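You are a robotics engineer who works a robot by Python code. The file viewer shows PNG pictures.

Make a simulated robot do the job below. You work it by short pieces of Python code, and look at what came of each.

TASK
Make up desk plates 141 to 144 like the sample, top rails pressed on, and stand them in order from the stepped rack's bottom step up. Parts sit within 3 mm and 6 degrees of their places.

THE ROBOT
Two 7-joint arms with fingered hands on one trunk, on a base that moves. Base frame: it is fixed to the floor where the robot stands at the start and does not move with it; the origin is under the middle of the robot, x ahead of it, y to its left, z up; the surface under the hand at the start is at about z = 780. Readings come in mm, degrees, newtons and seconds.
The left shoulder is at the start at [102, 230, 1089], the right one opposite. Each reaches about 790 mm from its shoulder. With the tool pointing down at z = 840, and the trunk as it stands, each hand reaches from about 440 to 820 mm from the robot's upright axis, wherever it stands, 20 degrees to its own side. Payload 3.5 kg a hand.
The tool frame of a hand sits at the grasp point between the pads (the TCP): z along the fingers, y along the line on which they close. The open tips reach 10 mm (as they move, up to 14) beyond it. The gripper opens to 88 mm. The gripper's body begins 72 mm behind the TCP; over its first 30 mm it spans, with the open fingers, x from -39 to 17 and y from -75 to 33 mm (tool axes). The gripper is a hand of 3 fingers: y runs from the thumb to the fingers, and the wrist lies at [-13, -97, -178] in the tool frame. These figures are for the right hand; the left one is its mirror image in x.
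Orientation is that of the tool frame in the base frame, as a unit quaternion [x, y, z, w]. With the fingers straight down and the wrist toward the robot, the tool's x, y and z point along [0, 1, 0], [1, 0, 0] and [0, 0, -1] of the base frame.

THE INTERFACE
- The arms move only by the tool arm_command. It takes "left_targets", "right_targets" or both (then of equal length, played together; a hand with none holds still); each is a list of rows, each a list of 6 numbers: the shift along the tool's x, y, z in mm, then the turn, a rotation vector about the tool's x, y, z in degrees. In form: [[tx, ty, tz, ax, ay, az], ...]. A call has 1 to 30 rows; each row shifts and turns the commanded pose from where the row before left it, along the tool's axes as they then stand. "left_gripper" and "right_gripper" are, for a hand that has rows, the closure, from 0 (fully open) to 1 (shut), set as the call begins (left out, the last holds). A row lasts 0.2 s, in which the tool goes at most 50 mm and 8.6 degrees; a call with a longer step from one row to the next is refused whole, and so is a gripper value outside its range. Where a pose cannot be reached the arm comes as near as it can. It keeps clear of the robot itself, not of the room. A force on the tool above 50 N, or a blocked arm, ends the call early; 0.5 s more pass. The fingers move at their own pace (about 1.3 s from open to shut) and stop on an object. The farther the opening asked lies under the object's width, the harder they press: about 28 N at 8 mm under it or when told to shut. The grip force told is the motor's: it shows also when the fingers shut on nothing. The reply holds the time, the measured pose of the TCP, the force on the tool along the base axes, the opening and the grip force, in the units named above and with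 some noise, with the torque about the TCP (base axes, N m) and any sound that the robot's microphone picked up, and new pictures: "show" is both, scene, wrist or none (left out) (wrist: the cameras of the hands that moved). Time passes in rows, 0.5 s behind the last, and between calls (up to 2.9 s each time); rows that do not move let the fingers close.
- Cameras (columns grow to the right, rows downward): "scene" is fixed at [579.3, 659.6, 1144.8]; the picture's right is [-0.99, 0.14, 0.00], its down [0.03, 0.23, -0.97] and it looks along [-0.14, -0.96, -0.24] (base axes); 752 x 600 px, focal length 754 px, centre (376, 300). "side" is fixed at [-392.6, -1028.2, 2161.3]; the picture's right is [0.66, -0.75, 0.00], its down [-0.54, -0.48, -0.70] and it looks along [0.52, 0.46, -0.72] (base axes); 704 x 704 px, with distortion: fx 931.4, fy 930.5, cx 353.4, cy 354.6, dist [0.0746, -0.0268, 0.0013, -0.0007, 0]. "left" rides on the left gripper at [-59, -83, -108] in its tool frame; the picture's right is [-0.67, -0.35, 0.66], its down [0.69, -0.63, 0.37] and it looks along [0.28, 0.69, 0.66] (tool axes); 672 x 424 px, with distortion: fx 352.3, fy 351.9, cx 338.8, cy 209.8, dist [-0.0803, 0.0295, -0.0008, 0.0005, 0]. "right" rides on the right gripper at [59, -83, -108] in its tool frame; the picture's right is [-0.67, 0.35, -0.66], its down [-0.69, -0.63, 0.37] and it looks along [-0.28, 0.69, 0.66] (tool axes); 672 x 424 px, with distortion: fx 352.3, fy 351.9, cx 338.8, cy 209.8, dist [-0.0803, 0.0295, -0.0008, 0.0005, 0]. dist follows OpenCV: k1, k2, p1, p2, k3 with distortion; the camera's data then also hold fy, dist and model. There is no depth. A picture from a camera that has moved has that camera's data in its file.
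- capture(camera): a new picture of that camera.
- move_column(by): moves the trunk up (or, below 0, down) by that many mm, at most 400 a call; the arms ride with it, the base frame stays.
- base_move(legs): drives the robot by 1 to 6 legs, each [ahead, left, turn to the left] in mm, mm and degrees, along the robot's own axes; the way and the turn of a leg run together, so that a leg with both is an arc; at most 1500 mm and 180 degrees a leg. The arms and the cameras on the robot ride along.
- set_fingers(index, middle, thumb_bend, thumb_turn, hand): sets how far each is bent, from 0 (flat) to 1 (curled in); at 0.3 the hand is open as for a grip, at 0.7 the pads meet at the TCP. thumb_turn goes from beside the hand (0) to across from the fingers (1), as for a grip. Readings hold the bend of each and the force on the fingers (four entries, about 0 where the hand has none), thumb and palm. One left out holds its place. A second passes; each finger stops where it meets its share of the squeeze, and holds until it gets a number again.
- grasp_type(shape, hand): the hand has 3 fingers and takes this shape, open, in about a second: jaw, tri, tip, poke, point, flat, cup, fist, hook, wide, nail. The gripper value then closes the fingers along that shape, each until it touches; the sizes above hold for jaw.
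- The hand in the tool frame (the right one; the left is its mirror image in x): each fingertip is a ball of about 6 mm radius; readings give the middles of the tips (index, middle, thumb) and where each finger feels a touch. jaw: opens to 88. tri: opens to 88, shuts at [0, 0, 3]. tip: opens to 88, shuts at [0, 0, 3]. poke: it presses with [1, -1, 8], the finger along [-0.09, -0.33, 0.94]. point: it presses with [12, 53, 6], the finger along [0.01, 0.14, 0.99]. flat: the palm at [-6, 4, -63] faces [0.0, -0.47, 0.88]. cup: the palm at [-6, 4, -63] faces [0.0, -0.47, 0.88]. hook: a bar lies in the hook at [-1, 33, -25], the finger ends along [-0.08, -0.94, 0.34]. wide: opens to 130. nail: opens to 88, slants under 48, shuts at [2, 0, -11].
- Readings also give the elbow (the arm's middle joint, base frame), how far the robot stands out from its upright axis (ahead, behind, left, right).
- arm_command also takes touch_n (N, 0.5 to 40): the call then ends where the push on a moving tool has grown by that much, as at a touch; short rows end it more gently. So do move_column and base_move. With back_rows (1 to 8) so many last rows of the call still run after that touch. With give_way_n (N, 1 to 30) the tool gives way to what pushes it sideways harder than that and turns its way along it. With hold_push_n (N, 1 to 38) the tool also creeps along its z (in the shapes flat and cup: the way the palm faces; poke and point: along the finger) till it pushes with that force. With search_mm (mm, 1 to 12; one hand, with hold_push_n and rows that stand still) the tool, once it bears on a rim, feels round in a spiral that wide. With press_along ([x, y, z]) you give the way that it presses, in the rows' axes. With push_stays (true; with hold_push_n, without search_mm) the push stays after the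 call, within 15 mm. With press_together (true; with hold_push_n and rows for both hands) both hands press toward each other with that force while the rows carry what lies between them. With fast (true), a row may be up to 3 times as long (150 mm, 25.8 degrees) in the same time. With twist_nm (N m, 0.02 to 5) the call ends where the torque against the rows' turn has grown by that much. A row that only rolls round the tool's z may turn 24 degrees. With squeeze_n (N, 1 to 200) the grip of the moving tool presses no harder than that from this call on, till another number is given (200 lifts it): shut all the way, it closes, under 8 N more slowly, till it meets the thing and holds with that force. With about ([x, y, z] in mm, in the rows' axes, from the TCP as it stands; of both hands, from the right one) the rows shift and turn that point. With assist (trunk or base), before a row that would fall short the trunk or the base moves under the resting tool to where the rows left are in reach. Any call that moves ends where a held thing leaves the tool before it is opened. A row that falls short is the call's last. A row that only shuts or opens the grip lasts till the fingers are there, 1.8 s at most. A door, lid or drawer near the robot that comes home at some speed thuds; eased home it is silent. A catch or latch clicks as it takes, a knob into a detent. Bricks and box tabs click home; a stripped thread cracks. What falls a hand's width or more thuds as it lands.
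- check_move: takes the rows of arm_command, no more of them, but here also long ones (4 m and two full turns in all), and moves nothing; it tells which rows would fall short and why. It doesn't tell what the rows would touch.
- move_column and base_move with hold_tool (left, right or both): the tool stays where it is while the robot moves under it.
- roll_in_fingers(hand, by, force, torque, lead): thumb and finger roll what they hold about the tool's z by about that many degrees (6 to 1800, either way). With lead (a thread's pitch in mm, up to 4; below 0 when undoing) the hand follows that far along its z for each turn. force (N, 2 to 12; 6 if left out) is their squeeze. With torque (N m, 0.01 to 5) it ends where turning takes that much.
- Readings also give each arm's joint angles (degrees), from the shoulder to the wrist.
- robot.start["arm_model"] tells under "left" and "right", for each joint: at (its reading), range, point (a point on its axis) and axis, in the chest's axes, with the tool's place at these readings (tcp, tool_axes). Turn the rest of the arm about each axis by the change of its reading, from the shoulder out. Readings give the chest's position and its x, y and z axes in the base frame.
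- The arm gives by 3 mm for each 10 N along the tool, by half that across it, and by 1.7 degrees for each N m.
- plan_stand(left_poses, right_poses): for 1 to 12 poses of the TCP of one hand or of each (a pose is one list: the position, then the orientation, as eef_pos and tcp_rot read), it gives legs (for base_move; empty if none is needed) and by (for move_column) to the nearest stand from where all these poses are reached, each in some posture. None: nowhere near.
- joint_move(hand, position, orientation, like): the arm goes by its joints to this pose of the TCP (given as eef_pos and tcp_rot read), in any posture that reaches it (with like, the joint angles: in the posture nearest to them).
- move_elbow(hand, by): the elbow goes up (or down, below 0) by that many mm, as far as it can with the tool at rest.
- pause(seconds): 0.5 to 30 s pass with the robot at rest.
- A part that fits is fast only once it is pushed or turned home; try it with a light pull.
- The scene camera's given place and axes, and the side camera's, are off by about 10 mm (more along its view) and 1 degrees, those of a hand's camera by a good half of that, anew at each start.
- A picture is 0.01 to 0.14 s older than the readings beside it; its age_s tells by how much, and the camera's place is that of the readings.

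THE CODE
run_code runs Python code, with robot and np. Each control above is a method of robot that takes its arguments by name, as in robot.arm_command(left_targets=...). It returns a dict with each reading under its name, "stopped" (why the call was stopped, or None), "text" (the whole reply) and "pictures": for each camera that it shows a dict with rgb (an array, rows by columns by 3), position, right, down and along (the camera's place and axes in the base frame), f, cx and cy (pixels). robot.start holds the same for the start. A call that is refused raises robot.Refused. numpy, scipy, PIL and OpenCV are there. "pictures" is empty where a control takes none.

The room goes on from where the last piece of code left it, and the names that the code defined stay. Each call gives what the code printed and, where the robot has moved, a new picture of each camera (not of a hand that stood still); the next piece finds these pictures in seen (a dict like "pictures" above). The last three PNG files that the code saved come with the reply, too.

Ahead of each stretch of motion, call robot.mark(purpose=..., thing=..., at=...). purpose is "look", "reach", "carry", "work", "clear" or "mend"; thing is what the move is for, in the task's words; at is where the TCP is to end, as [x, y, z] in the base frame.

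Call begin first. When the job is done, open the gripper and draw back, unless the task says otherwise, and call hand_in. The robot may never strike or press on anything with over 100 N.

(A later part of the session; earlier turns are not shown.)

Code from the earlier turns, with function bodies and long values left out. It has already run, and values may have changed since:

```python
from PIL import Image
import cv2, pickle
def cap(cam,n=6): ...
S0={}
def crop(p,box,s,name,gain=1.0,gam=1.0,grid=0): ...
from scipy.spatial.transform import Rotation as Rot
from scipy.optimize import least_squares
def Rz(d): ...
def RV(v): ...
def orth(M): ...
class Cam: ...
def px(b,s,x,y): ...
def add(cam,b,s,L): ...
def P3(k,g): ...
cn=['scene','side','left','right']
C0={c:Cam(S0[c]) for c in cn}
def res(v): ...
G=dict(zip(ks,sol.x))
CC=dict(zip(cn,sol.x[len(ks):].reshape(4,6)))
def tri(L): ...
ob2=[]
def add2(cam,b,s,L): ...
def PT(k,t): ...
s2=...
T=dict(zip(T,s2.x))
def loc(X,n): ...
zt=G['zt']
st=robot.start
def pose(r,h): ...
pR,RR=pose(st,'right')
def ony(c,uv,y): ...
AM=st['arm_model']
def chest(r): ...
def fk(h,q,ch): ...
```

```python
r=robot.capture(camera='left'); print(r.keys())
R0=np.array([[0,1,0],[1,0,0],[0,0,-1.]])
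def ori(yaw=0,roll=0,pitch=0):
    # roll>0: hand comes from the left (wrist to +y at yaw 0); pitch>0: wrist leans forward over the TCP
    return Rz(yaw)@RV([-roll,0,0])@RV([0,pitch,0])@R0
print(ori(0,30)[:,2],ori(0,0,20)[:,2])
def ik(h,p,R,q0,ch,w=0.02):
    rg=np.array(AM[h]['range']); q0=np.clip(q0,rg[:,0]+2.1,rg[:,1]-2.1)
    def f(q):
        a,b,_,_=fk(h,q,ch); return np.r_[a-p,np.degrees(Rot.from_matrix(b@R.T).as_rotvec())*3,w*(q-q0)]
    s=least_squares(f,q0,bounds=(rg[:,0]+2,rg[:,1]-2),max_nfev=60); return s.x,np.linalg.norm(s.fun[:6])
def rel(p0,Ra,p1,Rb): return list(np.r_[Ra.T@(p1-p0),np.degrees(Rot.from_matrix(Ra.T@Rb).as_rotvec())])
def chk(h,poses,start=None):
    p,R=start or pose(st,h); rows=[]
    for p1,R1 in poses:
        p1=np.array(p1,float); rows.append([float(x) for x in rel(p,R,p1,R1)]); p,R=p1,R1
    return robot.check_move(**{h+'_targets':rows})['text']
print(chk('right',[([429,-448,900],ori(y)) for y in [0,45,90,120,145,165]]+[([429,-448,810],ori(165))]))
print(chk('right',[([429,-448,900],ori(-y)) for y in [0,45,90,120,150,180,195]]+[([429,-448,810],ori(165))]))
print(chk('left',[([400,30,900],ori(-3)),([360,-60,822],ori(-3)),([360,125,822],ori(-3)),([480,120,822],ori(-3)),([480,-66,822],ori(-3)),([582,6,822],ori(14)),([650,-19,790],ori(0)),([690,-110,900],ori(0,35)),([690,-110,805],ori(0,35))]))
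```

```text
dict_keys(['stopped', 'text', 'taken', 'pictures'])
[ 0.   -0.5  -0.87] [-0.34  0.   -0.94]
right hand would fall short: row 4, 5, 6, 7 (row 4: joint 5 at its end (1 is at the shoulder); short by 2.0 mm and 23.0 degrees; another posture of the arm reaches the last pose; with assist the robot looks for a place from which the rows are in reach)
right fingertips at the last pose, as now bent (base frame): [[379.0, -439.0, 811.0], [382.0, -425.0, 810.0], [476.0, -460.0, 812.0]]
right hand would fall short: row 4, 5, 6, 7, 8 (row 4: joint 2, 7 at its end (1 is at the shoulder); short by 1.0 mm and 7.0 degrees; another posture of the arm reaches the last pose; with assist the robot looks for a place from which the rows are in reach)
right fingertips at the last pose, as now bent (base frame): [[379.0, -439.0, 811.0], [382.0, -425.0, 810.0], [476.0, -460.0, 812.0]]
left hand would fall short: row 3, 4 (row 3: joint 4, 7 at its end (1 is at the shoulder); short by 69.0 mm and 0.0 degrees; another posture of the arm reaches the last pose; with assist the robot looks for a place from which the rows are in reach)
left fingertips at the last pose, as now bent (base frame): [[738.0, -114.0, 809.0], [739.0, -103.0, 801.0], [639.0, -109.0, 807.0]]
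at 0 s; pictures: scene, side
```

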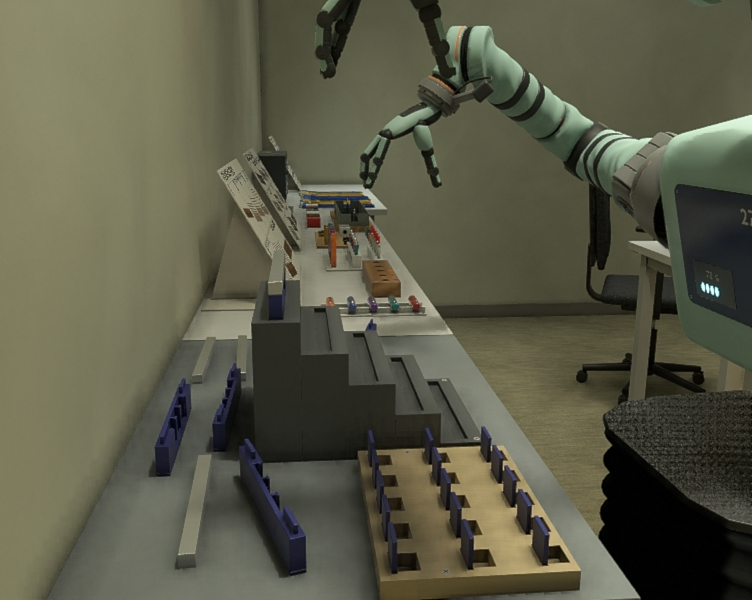

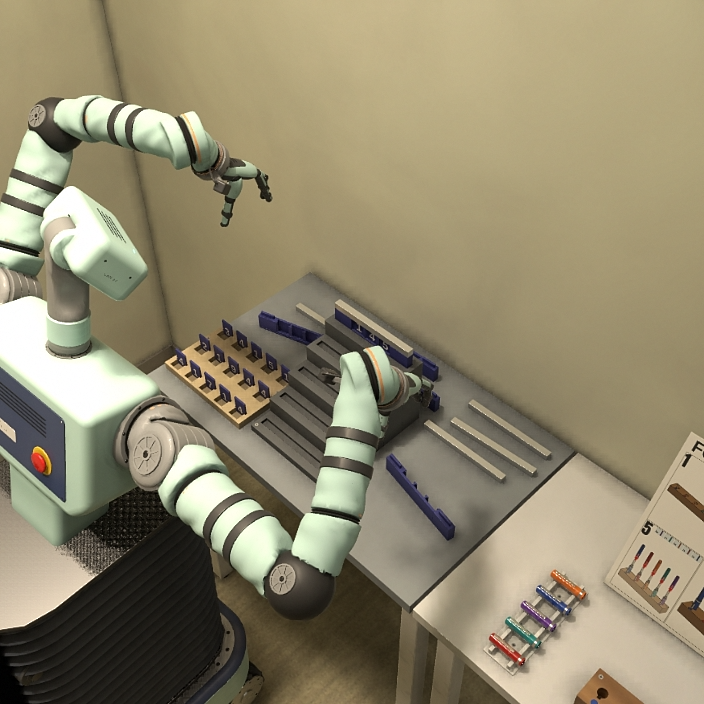

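```python
ch0=chest(st)
rng=np.random.default_rng(0)
def jac_ik(h,p,R,q0,ch,it=60,null=0.0):
    rg=np.array(AM[h]['range']); lo,hi=rg[:,0]+1,rg[:,1]-1; q=np.clip(np.array(q0,float),lo,hi)
    for k in range(it):
        a,b,pts,ax=fk(h,q,ch)
        e=np.r_[p-a,Rot.from_matrix(R@b.T).as_rotvec()*200]
        n=np.linalg.norm(e)
        if n<.3 and (not null or k>6): break
        J=np.vstack([np.cross(ax,a-pts).T,ax.T*200])*np.pi/180
        W=np.ones(7)
        for rep in range(3):
            Jw=J*W; Ji=Jw.T@np.linalg.inv(Jw@Jw.T+0.02*np.eye(6)); dq=W*(Ji@e)
            if null:
                g=null*(1/np.maximum(q-lo,3)**2-1/np.maximum(hi-q,3)**2)*1500
                d2=W*((np.eye(7)-np.linalg.pinv(Jw)@Jw)@g); dq=dq+d2*min(1,2/max(1e-9,abs(d2).max()))
            bad=((q+dq<lo)&(q<=lo+.01))|((q+dq>hi)&(q>=hi-.01))
            if not bad.any(): break
            W[bad]=0
        dq*=min(1,15/max(1e-9,abs(dq).max())); q=np.clip(q+dq,lo,hi)
    return q,n
import time
def sols(h,p,R,ch,n=60):
    rg=np.array(AM[h]['range']); out=[]
    for i in range(n):
        q,e=jac_ik(h,np.array(p,float),R,rng.uniform(rg[:,0],rg[:,1]),ch,it=40)
        if e<1: out.append(q)
    return np.array(out)
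# analytic sweep over the elbow's swivel is emulated by many random starts
t0=time.time()
for up in [0,120]:
  ch=(ch0[0]+[0,0,up],ch0[1])
  for yaw in [-150,-120,-90,-45,0,45,90,120,165]:
    Q=sols('right',[440,-450,830],ori(yaw),ch,50); s=''
    for sg in [-1,1]:
        best=None
        for q in Q:
            if np.sign(q[5])!=sg: continue
            el=fk('right',q,ch)[2][3]; rg=np.array(AM['right']['range']); m=min((q-rg[:,0]).min(),(rg[:,1]-q).min())
            if el[2]>980 and (best is None or m>best[0]): best=(m,q,el)
        s+=(' | m%3d %s el%s'%(best[0],np.round(best[1]).astype(int),np.round(best[2]).astype(int)) if best else ' | none')
    print(up,yaw,s)
print(time.time()-t0)
```

```text
0 -150  | m 17 [ 100   -5  106   93  -85 -101  115] el[ 386 -135 1020] | m 37 [  97   83 -102   93 -125  126  -48] el[ 272 -481 1127]
0 -120  | m 15 [ 115   -7  125  106 -105  -60   77] el[ 379 -102 1087] | m 29 [ 105   86 -111  106 -134  116  -59] el[ 259 -485 1146]
0 -90  | m  3 [ 130    2  144  117 -100  -22   21] el[ 374 -120 1167] | m 19 [ 118   91 -128  118 -142  100  -68] el[ 234 -491 1170]
0 -45  | m 20 [-26 122  13 123  70 -64 129] el[ 167 -499 1188] | m  9 [  96  108 -106  128 -155   74  -96] el[ 151 -524 1150]
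0 0  | m 27 [-37  99  30 117  78 -40  49] el[  88 -537 1118] | m 22 [  95  116 -109  122 -125   31 -144] el[ 105 -526 1156]
0 45  | m 28 [ -9  94   9 101 136 -56 -36] el[ 102 -541 1079] | m 35 [ 71 111 -86 104 -46  41 101] el[ 132 -526 1152]
0 90  | m  9 [ -51  138   14   77 -152  -79 -108] el[ 241 -460 1182] | m 60 [ 28  86 -18  83 -87 101  58] el[ 167 -532 1036]
0 120  | m 11 [ 102   21  118   77  -38 -152 -134] el[ 407 -261 1062] | m 53 [ 71  90 -74  77 -82 110  22] el[ 225 -512 1092]
0 165  | m  1 [ 107   14  122   78  -82 -122  170] el[ 408 -216 1079] | m 40 [  97   82 -107   78  -97  121  -19] el[ 275 -480 1124]
120 -150  | m 16 [  63   -6   71   83  -34 -130  139] el[ 320 -184  983] | m 37 [  88   71 -110   83 -113  103  -35] el[ 309 -458 1194]
120 -120  | m 18 [  47   70  -50   96  109 -138 -153] el[ 238 -492 1094] | m 29 [  93   74 -117   96 -127   95  -43] el[ 304 -462 1213]
120 -90  | m  8 [ 99 -15 127 108 -67 -40  25] el[ 361  -94 1112] | m 19 [  95   78 -123  108 -145   86  -51] el[ 286 -475 1226]
120 -45  | m 27 [  9  72 -17 116  52 -89 113] el[ 115 -522 1072] | m  1 [ -63  144   22  111 -163   49  -44] el[ 272 -444 1275]
120 0  | m 32 [ 13  95 -37 111  45 -29  68] el[ 130 -540 1184] | m 18 [  -2   81  -11  110 -142   41 -153] el[  90 -537 1122]
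120 45  | m 51 [  8  49  18  93 105 -91 -27] el[ 100 -470  983] | m 51 [  5  76  -9  93 -90  55 111] el[ 107 -531 1097]
120 90  | m 28 [  25   47   16   74  128 -135  -46] el[ 182 -453  985] | m 61 [ 57  86 -77  75 -56  74  46] el[ 217 -516 1169]
120 120  | m 21 [  35   57  -10   65  142 -140  -68] el[ 219 -473 1035] | m 63 [ 59  78 -72  66 -81 100  19] el[ 247 -499 1143]
120 165  | m 16 [  59   69  -62   67  147 -128 -111] el[ 271 -478 1116] | m 52 [  75   72  -92   67 -100  111  -17] el[ 293 -471 1159]
9.257749557495117
at 0 s; pictures: none, as the robot has not moved
```

```python
def tileP(r,c): return Rz(G['ta'])@[T['x0']+r*T['dx'],T['y0']+c*T['dy'],T['top']]+[G['tx'],G['ty'],G['zt']]
def stepP(i): return Rz(G['ra'])@[(i+.5)*G['D'],0,G['h0']+i*G['H']]+[G['rx'],G['ry'],G['zt']]
def best2(h,p,R,ch,n=40):
    Q=sols(h,p,R,ch,n); s=''; rg=np.array(AM[h]['range'])
    for sg in [-1,1]:
        best=None
        for q in Q:
            if np.sign(q[5])!=sg: continue
            q,_=jac_ik(h,np.array(p,float),R,q,ch,null=1)
            el=fk(h,q,ch)[2][3]; m=min((q-rg[:,0]).min(),(rg[:,1]-q).min())
            if el[2]>960 and (el[1]>150 if h=='left' else el[1]<-150) and (best is None or m>best[0]): best=(m,q,el)
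        s+=(' | m%3d %s el%s'%(best[0],np.round(best[1]).astype(int),np.round(best[2]).astype(int)) if best else ' | none')
    return s
for up in [0,80]:
  ch=(ch0[0]+[0,0,up],ch0[1])
  for nm,p,R in [('t04',tileP(0,4),ori(-3)),('t03',tileP(0,3),ori(-3)),('t00',tileP(0,0),ori(-3)),('t14',tileP(1,4),ori(-3)),('t20',tileP(2,0),ori(-3)),('A',[582,6,822],ori(14)),('rail0',[650,-19,787],ori(0)),('B',[689,-115,800],ori(0,35)),('s0',stepP(0)+[0,0,30],ori(-3)),('s3',stepP(3)+[0,0,30],ori(-3))]:
    print(up,nm,best2('left',p,R,ch))
def q7(p,R): return list(map(float,np.r_[p,Rot.from_matrix(R).as_quat()]))
print(robot.plan_stand(left_poses=[q7(tileP(0,4),ori(-3)),q7(tileP(0,3),ori(-3)),q7([582,6,822],ori(14)),q7([650,-19,787],ori(0)),q7([689,-115,800],ori(0,35))])['text'])
```

```text
0 t04  | none | none
0 t03  | none | none
0 t00  | m  4 [ 119   18  -99  124   90 -104  167] el[ 395  168 1142] | m 12 [ 122   18 -101  124 -151  100  -74] el[ 391  162 1156]
0 t14  | m  4 [ 121   56 -121  140   61  -78  146] el[ 360  357 1187] | m  2 [ 130   50 -131  140 -161   70  -67] el[ 358  324 1221]
0 t20  | m 33 [114  25 -99 106  82 -88 139] el[ 404  208 1129] | m 15 [ 115   25 -100  106 -148   87  -92] el[ 403  207 1131]
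0 A  | m 41 [  96   31  -82   91   81 -101  130] el[ 406  266 1051] | none
0 rail0  | m 42 [ 83  20 -62  68  60 -87  91] el[391 231 973] | m 37 [ 110   22 -110   68 -127   58 -108] el[ 406  202 1098]
0 B  | m 39 [ 91  16 -77  49  71 -37  87] el[ 397  199 1001] | m 30 [  88   15  -70   49 -133   40 -116] el[394 199 988]
0 s0  | none | none
0 s3  | none | none
80 t04  | m  1 [ 127   23 -146  142   44  -81 -169] el[ 391  198 1256] | none
80 t03  | m  5 [  61   43  -78  139   61 -127  142] el[321 378 993] | m  4 [  68   44  -85  139  155  124 -120] el[ 341  374 1020]
80 t00  | none | m 13 [  74   16  -83  118  151  138 -126] el[363 225 993]
80 t14  | m 11 [  46   48  -55  133   54 -112  111] el[266 418 966] | none
80 t20  | m 42 [  77   19  -76  100   63 -110  127] el[ 377  238 1018] | none
80 A  | m 46 [  75   23  -66   84   60 -106  121] el[ 375  260 1017] | m 22 [ 108   23 -113   84 -142   73  -84] el[ 408  213 1170]
80 rail0  | m 40 [ 91  18 -93  58  66 -63  98] el[ 398  207 1079] | m 33 [ 102   15 -113   58 -130   51 -104] el[ 402  182 1120]
80 B  | m 27 [ 88   6 -90  30  86 -21  70] el[ 378  153 1049] | m 27 [  82    4  -65   29 -127   29 -130] el[ 370  156 1028]
80 s0  | none | none
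80 s3  | none | none
legs: [[0.0, -300.0, 0.0], [0.0, 0.0, -15.0]]
by: 0.0
at 0 s; pictures: scene, side
```

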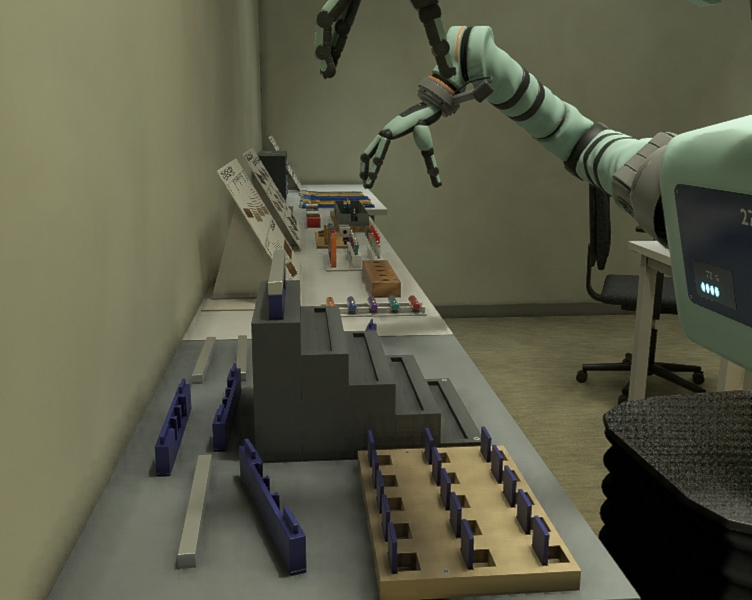

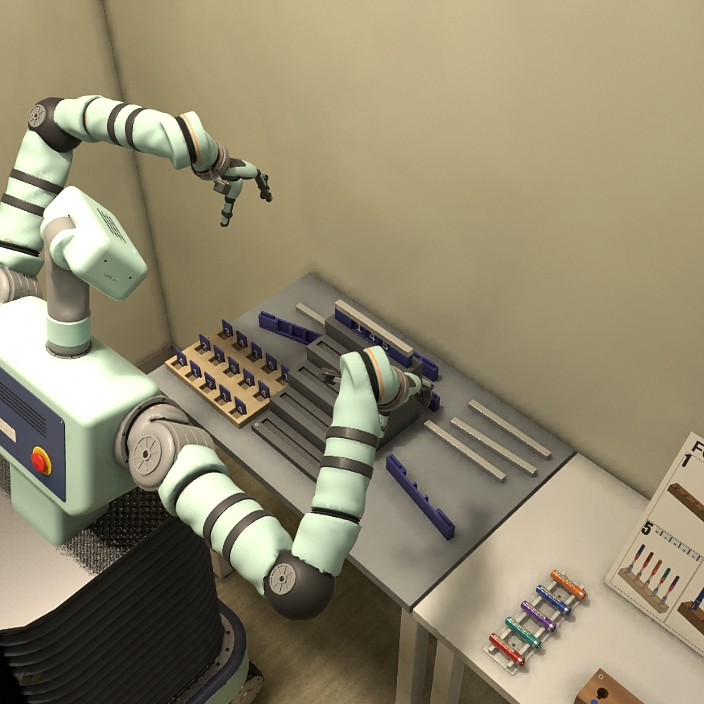

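```python
from scipy.interpolate import CubicSpline, PchipInterpolator
from scipy.spatial.transform import Slerp
LAST=st; SH=[]   # latest readings; stored shots
def cur(h): return pose(LAST,h)
def path(p0,Ra,wps,v=42,w=7.5,rad=25,acc=14,vend=6):
    """rows through waypoints with rounded corners and eased ends"""
    Ps=[np.array(p0,float)]+[np.array(a,float) for a,b in wps]; Rs=[Ra]+[b for a,b in wps]
    seg=[max(np.linalg.norm(Ps[i+1]-Ps[i]),np.degrees(Rot.from_matrix(Rs[i].T@Rs[i+1]).magnitude())*v/w,1e-3) for i in range(len(wps))]
    s=np.r_[0,np.cumsum(seg)]; L=s[-1]
    Q=Rot.from_matrix(np.array(Rs)).as_quat()
    for i in range(1,len(Q)):
        if Q[i]@Q[i-1]<0: Q[i]*=-1
    sl=Slerp(s,Rot.from_quat(Q))
    def lin(u):
        u=np.clip(u,0,L); q=sl(u).as_quat(); ref=np.array([np.interp(u,s,Q[:,k]) for k in range(4)]).T
        q=q*np.sign((q*ref).sum(-1))[:,None]
        return np.array([np.interp(u,s,np.array(Ps)[:,k]) for k in range(3)]).T,q
    n=1
    while True:
        stp=np.minimum(v,np.minimum(acc*(np.arange(n)+1.),vend+acc*np.arange(n)[::-1]))
        if stp.sum()>=L: break
        n+=1
    us=np.cumsum(stp*L/stp.sum()); out=[]
    for u in us:
        r=min(rad,u,L-u) if len(wps)>1 else 0
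        a,q=lin(u+np.linspace(-r,r,11)); out.append((a.mean(0),Rot.from_quat(q.mean(0)).as_matrix()))
    return out
def rows_of(p,R,poses):
    rows=[]
    for p1,R1 in poses: rows.append([float(x) for x in rel(p,R,p1,R1)]); p,R=p1,R1
    return rows
def brief(r,h):
    p,R=pose(r,h); e=Rot.from_matrix(R@R0.T).as_euler('ZXY',degrees=True)
    print(h[0],'t',r['clock'],'p',p,'ypr',e,'F',r[h+'_force'],'gap',r[h+'_finger_gap'],'grip',r[h+'_grip_force'],'q',np.round(r[h+'_joint angles']).astype(int),'STOP:'+str(r['stopped']) if r['stopped'] else '')
    for l in r['text'].split('\n'):
        if l.split(':')[0] not in st and l.strip(): print('   >',l)
def go(h,wps,g=None,pk={},pad=0,**kw):
    global LAST
    p,R=cur(h); rows=rows_of(p,R,path(p,R,wps,**pk))+[[0.]*6]*pad
    for i in range(0,len(rows),30):
        a={h+'_targets':rows[i:i+30]}
        if g is not None and i==0: a[h+'_gripper']=float(g)
        LAST=robot.arm_command(**a,**kw)
        if LAST['stopped']: break
    brief(LAST,h); return LAST
def hold(h,n=2,g=None,**kw):
    global LAST
    a={h+'_targets':[[0.]*6]*n}
    if g is not None: a[h+'_gripper']=float(g)
    LAST=robot.arm_command(**a,**kw); brief(LAST,h); return LAST
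def mark(pu,th,at): robot.mark(purpose=pu,thing=th,at=[float(x) for x in at])
def shot(c,n=4,tag=''):
    ps=[robot.capture(camera=c)['pictures'][c] for i in range(n)]
    p=dict(ps[-1]); p['rgb']=np.mean([q['rgb'].astype(np.float32) for q in ps],0)
    for k in ['position','right','down','along']: p[k]=np.mean([q[k] for q in ps],0)
    p['sd']=np.std([q['position'] for q in ps],0); p['cam']=c; p['tag']=tag; p['rd']={k:v for k,v in LAST.items() if k not in('pictures','text','arm_model')}
    SH.append(p); return len(SH)-1
for c in cn:
    p=S0[c]; p['cam']=c; p['tag']='start'; p['rd']={k:v for k,v in st.items() if k not in('pictures','text','arm_model')}; SH.append(p)
    print(p['position'],st['pictures'][c]['position'])
t=tileP(2,2); print(t)
mark('reach','digit tile 1',t+[0,0,-2])
go('left',[([t[0],t[1],980],ori(-3))],g=0.7)
i=shot('left'); shot('scene'); print(i,SH[i]['sd'],LAST['left_fingertips'],LAST['chest position'],LAST['left_elbow'])
```

```text
[ 579.3  659.6 1144.8] [ 579.3  659.6 1144.8]
[ -392.6 -1028.2  2161.3] [ -392.6 -1028.2  2161.3]
[ 383.9  -61.2 1288.1] [ 383.9  -61.2 1288.1]
[ 288.4 -377.8 1157.2] [ 288.4 -377.8 1157.2]
[481.03  25.99 824.32]
l t 2.8 p [479.1  27.9 982. ] ypr [-2.68 -0.    0.16] F [-0.5, 0.1, -1.1] gap 25.7 grip 0.1 q [122  52 -83 121 104 -98 126] 
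   > left joints allow a turn about the tool's z of: [130.0, -80.0]
4 [0. 0. 0.] [[-5.1, 19.2, 3.0], [9.6, 18.8, 4.5], [-0.5, -20.0, 3.2]] [47.2, -2.1, 1065.5] [365.2, 328.0, 1203.1]
at 3 s; pictures: scene, left, side
```

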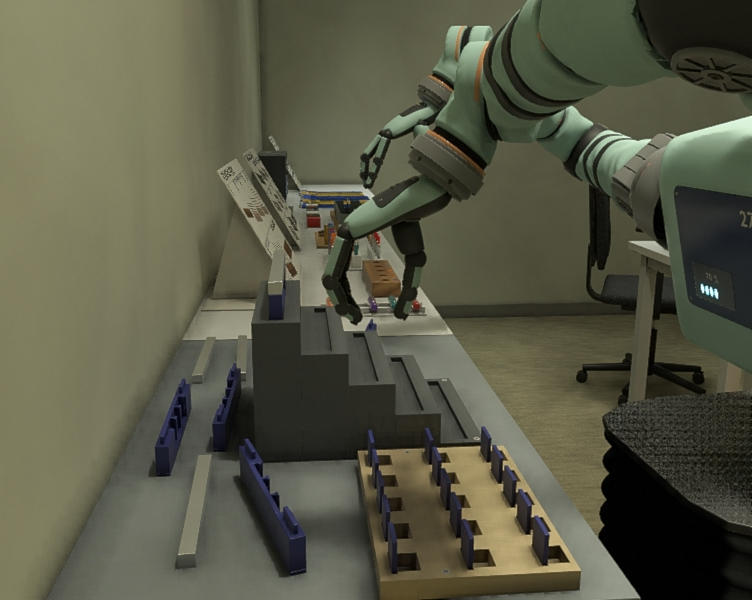

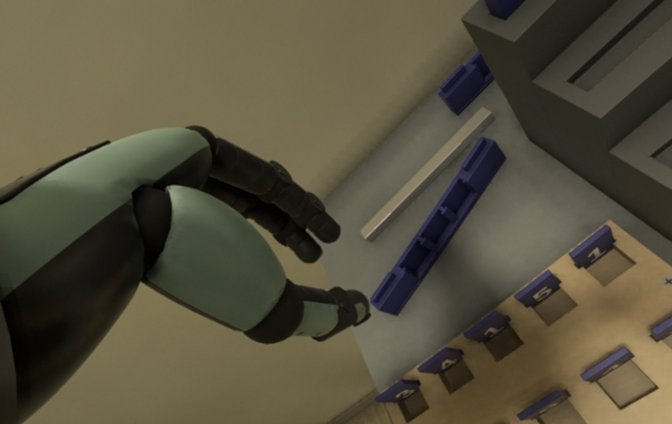

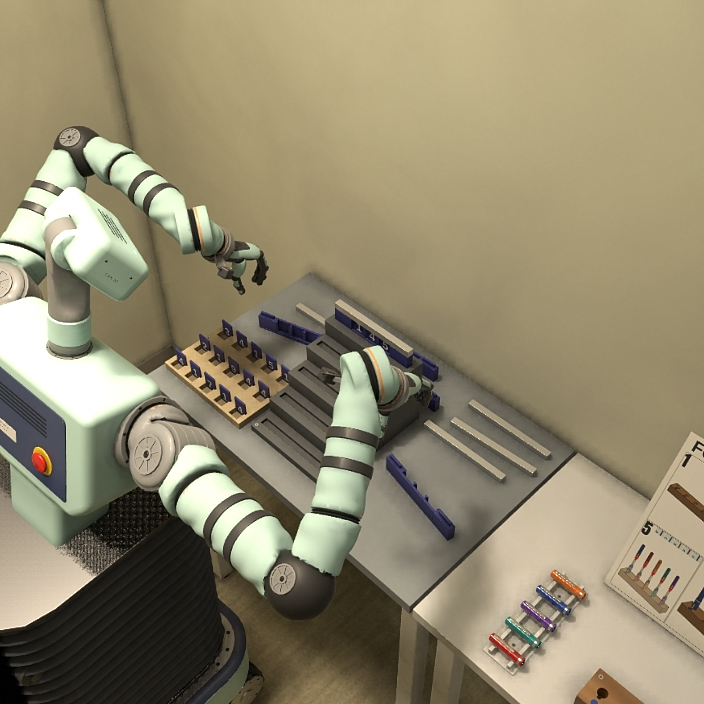

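```python
p,R=cur('left')
for q in [SH[4],seen['left'],robot.capture(camera='left')['pictures']['left']]:
    c=Cam(q); print(q['position'],(c.t0-p)@R, q['age_s']); 
c=Cam(S0['left']); p0,Rr=pose(st,'left'); print((c.t0-p0)@Rr, Rr.T@c.R0); print(R.T@Cam(SH[4]).R0)
c=Cam(S0['right']); p0,Rr=pose(st,'right'); print((c.t0-p0)@Rr, Rr.T@c.R0)
print(open('now.json').read()[:1500])
crop(SH[4],(360,120,520,330),6,'a.png',2,0.7,20)
crop(SH[5],(315,230,435,335),9,'b.png',1.6,0.7,10)
crop(SH[4],(240,170,390,350),6,'c.png',2,0.7,20)
```

```text
[ 394.2  -28.3 1089.7] [ -60.11  -82.49 -107.46] 0.039
[ 394.2  -28.3 1089.7] [ -60.11  -82.49 -107.46] 0.039
[ 394.2  -28.3 1089.7] [ -60.11  -82.49 -107.46] 0.039
[ -60.65  -84.15 -108.67] [[-0.67  0.69  0.28]
 [-0.35 -0.63  0.69]
 [ 0.66  0.37  0.66]]
[[-0.67  0.69  0.29]
 [-0.35 -0.63  0.69]
 [ 0.66  0.36  0.66]]
[  58.5   -82.5  -107.67] [[-0.67 -0.69 -0.28]
 [ 0.35 -0.63  0.7 ]
 [-0.66  0.37  0.66]]
{"scene": "pics/050_scene", "right": "pics/050_right", "left": "pics/050_left", "side": "pics/050_side"}
at 3 s; pictures: a.png, b.png, c.png
```

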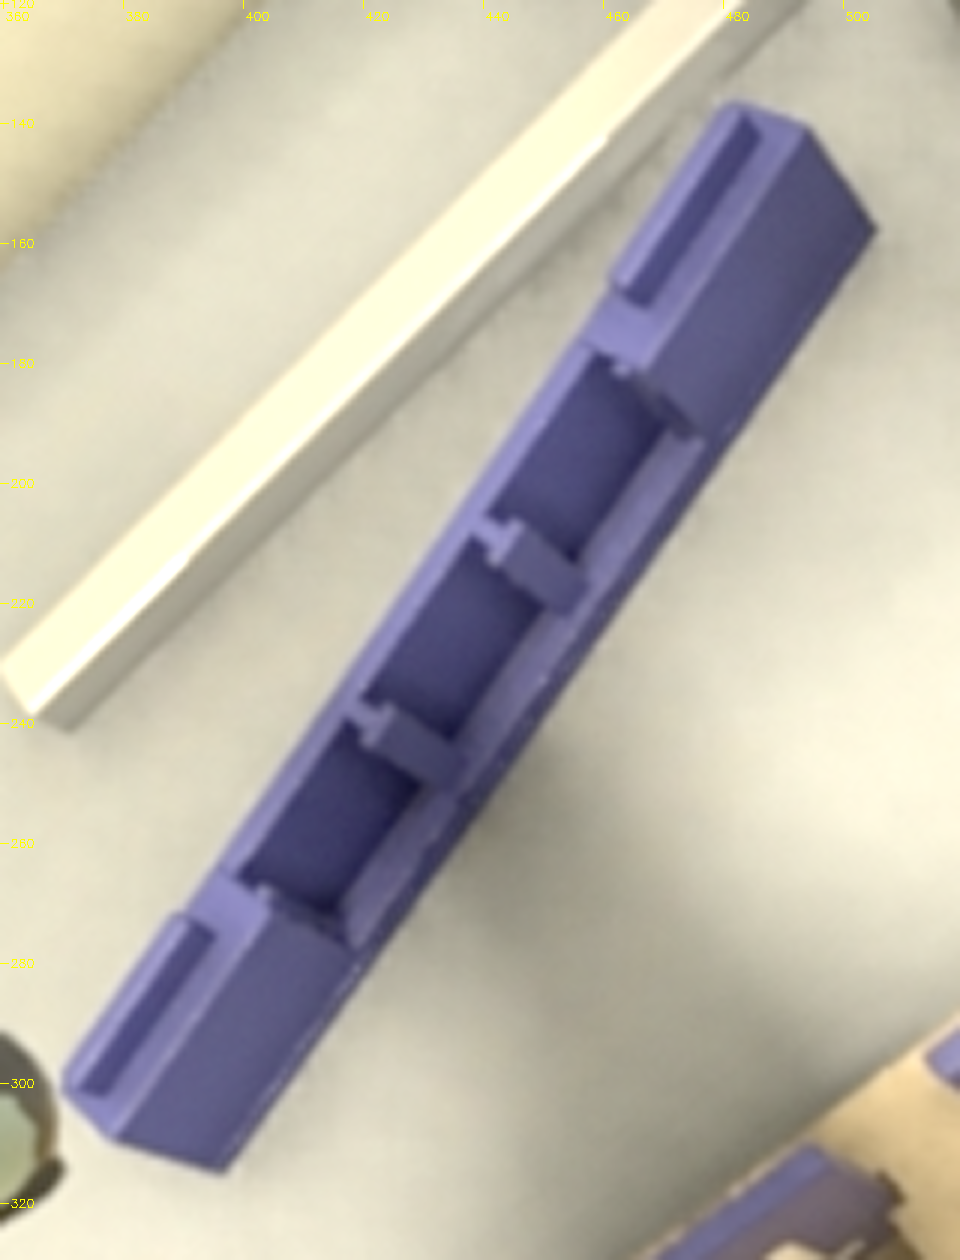

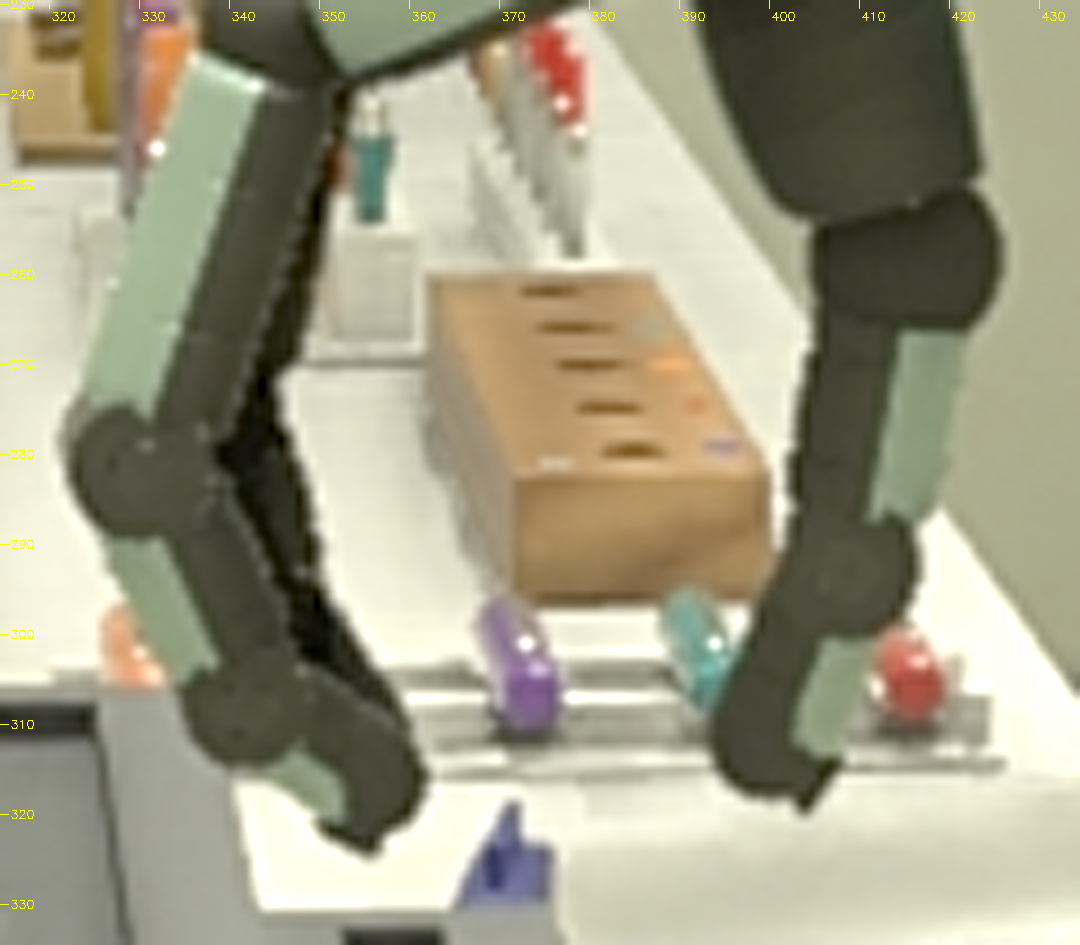

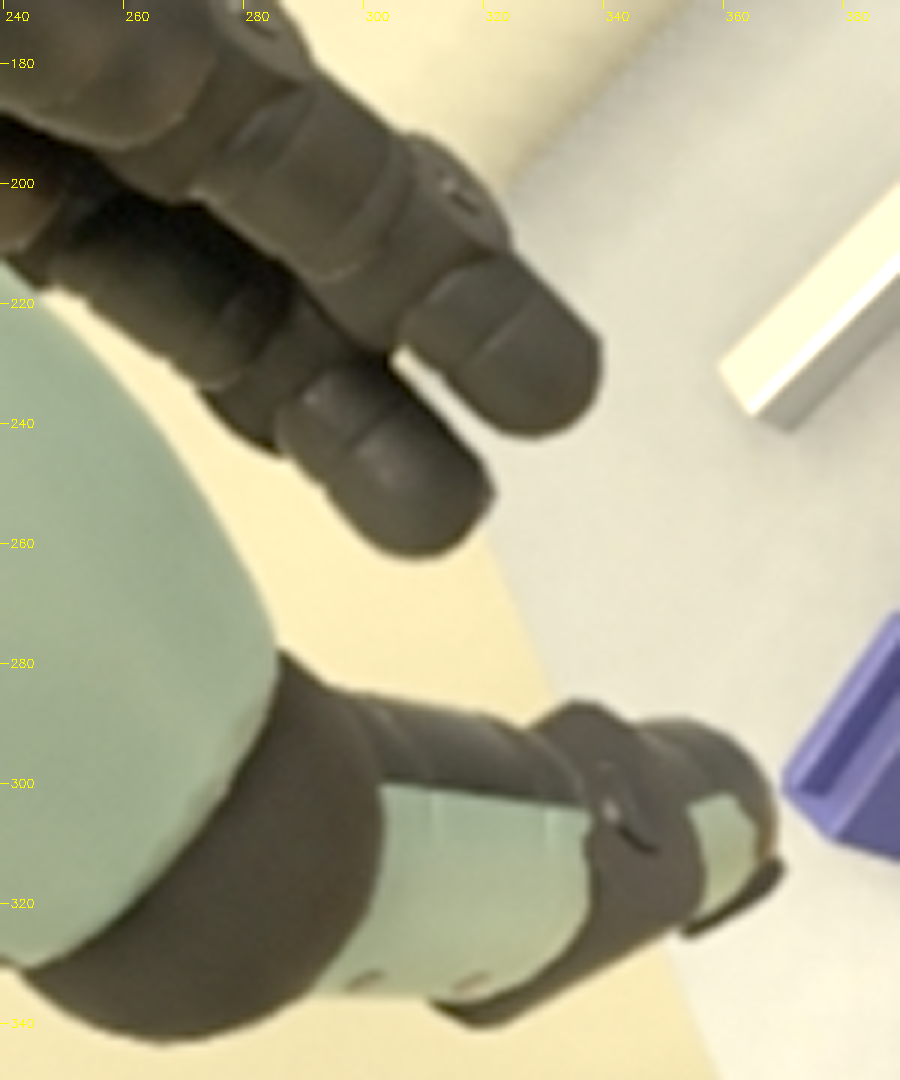

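```python
A=[];B=[];E=[];Cc=[]
for i in range(5):
    LAST=robot.pause(seconds=0.5); q=robot.capture(camera='left')['pictures']['left']
    p,R=cur('left'); A.append(p); B.append(q['position']); E.append(Rot.from_matrix(R@R0.T).as_rotvec(degrees=True)); Cc.append(Rot.from_matrix(Cam(q).R0@Cam(SH[4]).R0.T).as_rotvec(degrees=True))
    print(p,E[-1],q['position'],Cc[-1],LAST['left_joint angles'],LAST['left_force'],LAST['clock'])
print(np.mean(A,0),np.std(A,0),np.mean(B,0),np.std(B,0))
```

```text
[479.1  27.7 981.8] [ 0.    0.16 -2.68] [ 394.1  -28.5 1089.6] [ 0.02  0.02 -0.02] [122.1, 51.8, -83.2, 120.6, 104.0, -98.3, 125.9] [0.1, -0.3, 0.0] 3.3
[479.1  27.7 981.8] [ 0.    0.16 -2.68] [ 394.1  -28.5 1089.6] [ 0.02  0.02 -0.01] [122.1, 51.8, -83.2, 120.6, 104.0, -98.3, 125.9] [-0.1, 0.1, 0.0] 3.8
[479.1  27.7 981.8] [ 0.    0.16 -2.68] [ 394.1  -28.5 1089.6] [ 0.02  0.02 -0.01] [122.1, 51.8, -83.2, 120.6, 104.0, -98.3, 125.9] [0.3, -0.8, 0.1] 4.3
[479.1  27.7 981.8] [ 0.    0.16 -2.68] [ 394.1  -28.5 1089.6] [ 0.02  0.02 -0.01] [122.1, 51.8, -83.2, 120.6, 104.0, -98.3, 125.9] [-1.1, 0.4, -0.5] 4.8
[479.1  27.7 981.8] [ 0.    0.16 -2.68] [ 394.1  -28.5 1089.6] [ 0.02  0.02 -0.01] [122.1, 51.8, -83.2, 120.6, 104.0, -98.3, 125.9] [-0.9, -0.1, -0.6] 5.3
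[479.1  27.7 981.8] [0. 0. 0.] [ 394.1  -28.5 1089.6] [0. 0. 0.]
at 5 s; pictures: scene, side
```

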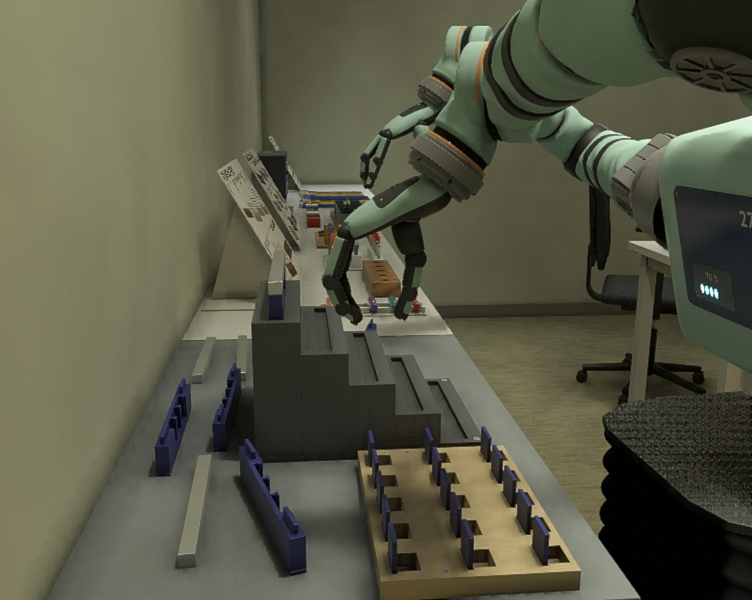

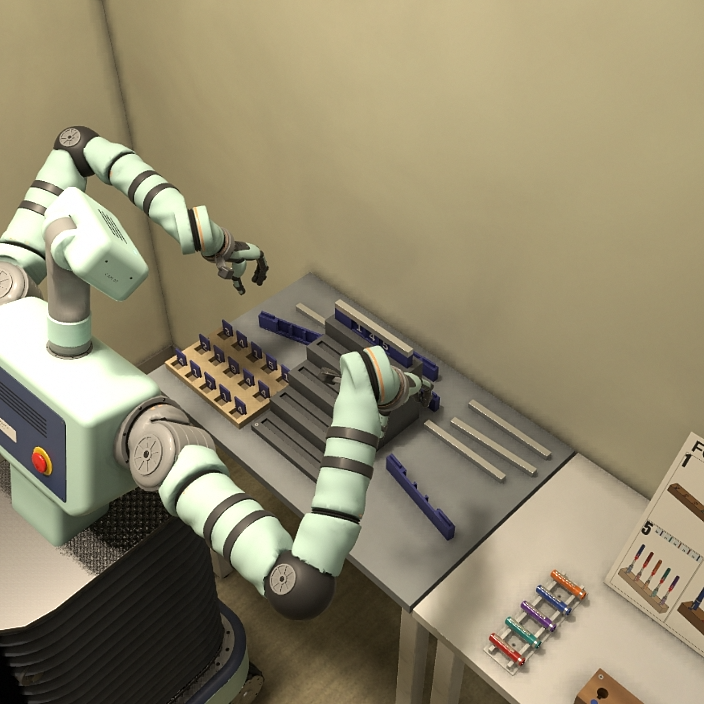

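```python
from scipy.ndimage import map_coordinates, gaussian_filter
M=dict(zt=G['zt'],D=G['D'],H=G['H'],h0=G['h0'],W=G['W'],gw=14.9,gl=190.,gd=4.,tX=G['tX'],tY=G['tY'],tH=G['tH'],
 hL=189.,hW=13.5,hH=33.,fz=3.,xb=2.7,xf=-2.2,xl=-4.6,pp=34.,web=3.,lip=6.6,ye=50.6,rw=3.6,rh=7.,r0=58.,r1=90.,rL=189.5,rW=14.,rH=12.5,tw=29.4,tt=3.4,th=37.,ttop=44.6)
def boxes(kind,m):
    B=[]
    if kind=='rack':
        for i in range(5):
            x0,x1=i*m['D'],(i+1)*m['D']; z=m['h0']+i*m['H']; xc=(x0+x1)/2; w=m['W']/2; a=m['gw']/2; l=m['gl']/2; zg=z-m['gd']
            B+=[[x0,-w,0,x1,w,zg],[x0,-w,zg,xc-a,w,z],[xc+a,-w,zg,x1,w,z],[xc-a,-w,zg,xc+a,-l,z],[xc-a,l,zg,xc+a,w,z]]
    if kind=='tray': B=[[-m['tX']/2,-m['tY']/2,0,m['tX']/2,m['tY']/2,m['tH']]]
    if kind=='tile': B=[[-m['tt']/2,-m['tw']/2,-m['th'],m['tt']/2,m['tw']/2,0]]
    if kind=='rail': B=[[-m['rW']/2,-m['rL']/2,0,m['rW']/2,m['rL']/2,m['rH']]]
    if kind=='base':
        w=m['hW']/2; l=m['hL']/2; H=m['hH']; f=m['fz']; e=m['ye']
        B=[[-w,-e,0,w,e,f],[m['xb'],-e,f,w,e,H],[-w,e,0,w,l,H],[-w,-l,0,w,-e,H],[-m['rw']/2,m['r0'],H,m['rw']/2,m['r1'],H+m['rh']],[-m['rw']/2,-m['r1'],H,m['rw']/2,-m['r0'],H+m['rh']]]
        for s in (-1,1):
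            c=s*m['pp']/2; B+=[[m['xf'],c-m['web']/2,f,m['xb'],c+m['web']/2,H],[m['xl'],c-m['lip']/2,f,m['xf'],c+m['lip']/2,H]]
        k=1.5*m['pp']-m['lip']/2; B+=[[m['xl'],k,f,m['xf'],e,H],[m['xl'],-e,f,m['xf'],-k,H]]
    return np.array(B,float).reshape(-1,2,3)
# object pose: [x,y,z above table, rx, ry, yaw]
def opose(v,m): return np.array([v[0],v[1],v[2]+m['zt']]),Rz(v[5])@RV([v[3],v[4],0])
OB={'rack':('rack',np.array([G['rx'],G['ry'],0,0,0,G['ra']])),'tray':('tray',np.array([G['tx'],G['ty'],0,0,0,G['ta']]))}
for n in 'ABCD': OB[n]=('base',np.array([G[n+'x'],G[n+'y'],0,0,0,G[n+'a']]))
for n in '0123': OB['r'+n]=('rail',np.array([G['x'+n],G['y'+n],0,0,0,G['a'+n]]))
for r_ in range(3):
    for c_ in range(5): t=tileP(r_,c_); OB['t%d%d'%(r_,c_)]=('tile',np.array([t[0],t[1],T['top'],0,0,G['ta']]))
t=stepP(4); OB['S']=('base',np.array([t[0],t[1],t[2]-G['zt']-4,0,0,G['ra']])); OB['rS']=('rail',np.array([t[0],t[1],t[2]-G['zt']-4+33,0,0,G['ra']]))
ED=np.array([(a,a|b) for a in range(8) for b in (1,2,4) if not a&b]); BIT=np.array([[a&1,(a>>1)&1,(a>>2)&1] for a in range(8)])
def corners(B): return B[:,0][:,None]+(B[:,1]-B[:,0])[:,None]*BIT
def cast(o,d,scn):
    T_=np.full(len(d),1e9); I=np.full(len(d),-1); 
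    for k,(nm,B,p,R) in enumerate(scn):
        ol=(o-p)@R; dl=d@R; dl=np.where(abs(dl)<1e-9,1e-9,dl)
        a=(B[:,0].min(0)-ol)/dl; b=(B[:,1].max(0)-ol)/dl; s=np.nonzero(np.minimum(a,b).max(1)<np.maximum(a,b).min(1))[0]
        if not len(s): continue
        dl=dl[s]
        for lo,hi in B:
            a=(lo-ol)/dl; b=(hi-ol)/dl; n=np.minimum(a,b); t0=n.max(1); ok=(t0<np.maximum(a,b).min(1))&(t0>0)&(t0<T_[s]-1e-6)
            T_[s[ok]]=t0[ok]; I[s[ok]]=k*3+n.argmax(1)[ok]
    return T_,I
def handcaps(h,gap):
    sx=1 if h=='right' else -1; u=(gap-25.7)/62; ty=gap/2+6; C=[]
    for x,k,e in ((5,13,0),(-9,-15,1)):
        P=[(x,ty,3.5),(x,31.6+u*(14+12*e)+(0 if u>0 else u*14),-2.6-9*u),(x*1.3,41.5+u*(-3+16*e if u>0 else 16),-26-9*u),(k,27,-73)]
        C+=[(P[i],P[i+1],7.) for i in range(3)]+[(P[3],(k*.8-5,-35,-108),12.)]
    P=[(0,-ty,3),(0,-28-16*u+(0 if u>0 else 10*u),-13-4*u),(0,-33.6-2*u,-44),(0,-27,-86)]
    C+=[(P[0],P[1],7.),(P[1],P[2],8.),(P[2],P[3],15.),((-13,-52,-118),(-13,-97,-178),42.),((62,-90,-116),(64,-96,-128),18.),((20,-70,-125),(60,-95,-125),8.)]
    return [(np.array(a,float)*[sx,1,1],np.array(b,float)*[sx,1,1],r) for a,b,r in C]
def armcaps(h,q,ch,p,R,gap):
    pts=fk(h,q,ch)[2]; C=[(p+R@a,p+R@b,r) for a,b,r in handcaps(h,gap)]
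    return C+[(pts[1],pts[3],55.),(pts[3],pts[5],48.)]
def robomask(s,c):
    H_,W_=s['rgb'].shape[:2]; m=np.zeros((H_,W_),np.uint8); rd=s['rd']
    for h in ('left','right'):
        p,R=pose(rd,h); C=armcaps(h,rd[h+'_joint angles'],chest(rd),p,R,rd[h+'_finger_gap'])
        if h==s['cam']: C=C[:11]
        for a,b,r in C:
            for X in np.linspace(a,b,14):
                q=(X-c.t)@c.R
                if q[2]>20 and np.hypot(q[0],q[1])/q[2]<1.6:
                    cv2.circle(m,tuple(int(x) for x in c.proj(X)),int(c.fx*(r+(1.5 if h==s['cam'] else 6))/q[2]*np.linalg.norm(q)/q[2]*.95+2),1,-1)
    return m
def mkscn(ob,m): return [(n,boxes(k,m))+opose(v,m) for n,(k,v) in ob.items()]
def samples(s,c,scn,names,step=3,sep=2.0):
    H_,W_=s['rgb'].shape[:2]; mk=robomask(s,c); out=[]
    for nm,B,p,R in scn:
        if nm not in names: continue
        K=corners(B)@R.T+p
        for bi in range(len(B)):
            for a,b in ED:
                X0,X1=K[bi,a],K[bi,b]; z0,z1=(X0-c.t)@c.R[:,2],(X1-c.t)@c.R[:,2]
                if max(z0,z1)<30: continue
                n=int(min(150,np.linalg.norm(np.cross(X1-X0,(X0+X1)/2-c.t))/np.linalg.norm((X0+X1)/2-c.t)**2*c.fx/step))
                if n<1: continue
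                f=(np.arange(n)+.5)/n; X=X0+f[:,None]*(X1-X0); q=(X-c.t)@c.R
                ok=(q[:,2]>30)&(np.hypot(q[:,0],q[:,1])<1.4*q[:,2])
                if ok.any():
                    X=X[ok]; uv=c.proj(X); d=c.proj(X+(X1-X0)/np.linalg.norm(X1-X0)*.1)-uv; d/=np.linalg.norm(d,axis=1)[:,None]
                    for j in range(len(X)): out.append((nm,bi,BIT[a]+f[ok][j]*(BIT[b]-BIT[a]),X[j],uv[j],np.array([-d[j,1],d[j,0]])))
    if not out: return None
    S=dict(nm=np.array([o[0] for o in out]),bi=np.array([o[1] for o in out]),fr=np.array([o[2] for o in out]),X=np.array([o[3] for o in out]),uv=np.array([o[4] for o in out]),n=np.array([o[5] for o in out]))
    def keep(k):
        for a in S: S[a]=S[a][k]
    keep((S['uv']>5).all(1)&(S['uv'][:,0]<W_-6)&(S['uv'][:,1]<H_-6)); keep(mk[S['uv'][:,1].astype(int),S['uv'][:,0].astype(int)]==0)
    if not len(S['uv']): return None
    z=(S['X']-c.t)@c.R[:,2]; (ta,ia),(tb,ib)=[cast(c.t,c.ray(S['uv']+e*S['n']),scn) for e in (-.03,.03)]
    real=(np.minimum(ta,tb)>z-.6)&(np.minimum(ta,tb)<z+.6)&((ia!=ib)|(abs(ta-tb)>1.5))
    S['ia']=ia; S['ib']=ib; keep(real)
    if not len(S['uv']): return None
    cl=np.ones(len(S['uv']),bool); tg=np.c_[S['n'][:,1],-S['n'][:,0]]
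    for e,k in ((-1,'ia'),(1,'ib')):
        for dd in (e*sep*S['n'],e*sep/2*S['n'],e*.7*S['n']+tg,e*.7*S['n']-tg): cl&=cast(c.t,c.ray(S['uv']+dd),scn)[1]==S[k]
    S['clean']=cl
    return S
def measure(s,S,rng_=2.5,thr=2.0):
    if 'g' not in s: s['g']=gaussian_filter(np.asarray(s['rgb'],np.float32),(.5,.5,0))
    ts=np.arange(-rng_-1.5,rng_+1.51,.25); tg=np.c_[S['n'][:,1],-S['n'][:,0]]; pr=0
    for o in (-1,0,1):
        U=S['uv'][:,None]+ts[None,:,None]*S['n'][:,None]+o*tg[:,None]
        pr=pr+np.stack([map_coordinates(s['g'][...,k],[U[...,1],U[...,0]],order=1,mode='nearest') for k in range(3)],-1)/3
    g=np.linalg.norm(pr[:,4:]-pr[:,:-4],axis=-1); t=ts[2:-2]
    w=np.exp(-.5*(t/(rng_*1.0))**2); pk=np.zeros_like(g,bool); pk[:,2:-2]=(g[:,2:-2]>=g[:,1:-3])&(g[:,2:-2]>=g[:,3:-1]); pk&=abs(t)<=rng_
    j=np.argmax(np.sqrt(g)*w*pk,1); gm=g[np.arange(len(j)),j]
    W_=np.clip(g-.55*gm[:,None],0,None)*(abs(t[None]-t[j][:,None])<=1.3); off=(W_*t).sum(1)/np.maximum(W_.sum(1),1e-9)
    S['m']=S['uv']+off[:,None]*S['n']; S['off']=off; S['gm']=gm; S['ok']=S['clean']&(gm>thr)&pk.any(1); return S
def overlay(s,S,box,k,name,gain=1.8,gam=.7):
    a=crop(s,box,k,None,gain,gam,20)
    for i,uv in enumerate(S['uv']):
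        x,y=(uv-box[:2]+.5)*k; cv2.circle(a,(int(x*8),int(y*8)),9,(255,40,40) if S['clean'][i] else (255,170,0),-1,cv2.LINE_AA,3)
    Image.fromarray(a).save(name)
t0=time.time()
c=Cam(SH[4],CC['left']); S=samples(SH[4],c,mkscn(OB,M),list(OB)); measure(SH[4],S); print(time.time()-t0,len(S['uv']),S['ok'].sum(),S['off'][S['ok']].std())
overlay(SH[4],S,(350,0,672,424),3,'a.png')
a=crop(SH[4],(0,0,672,424),1,None,2,.7); a[robomask(SH[4],c)>0,0]=200; Image.fromarray(a).save('b.png')
```

```text
0.24858474731445312 1265 966 1.3241283508104245
at 5 s; pictures: a.png, b.png
```

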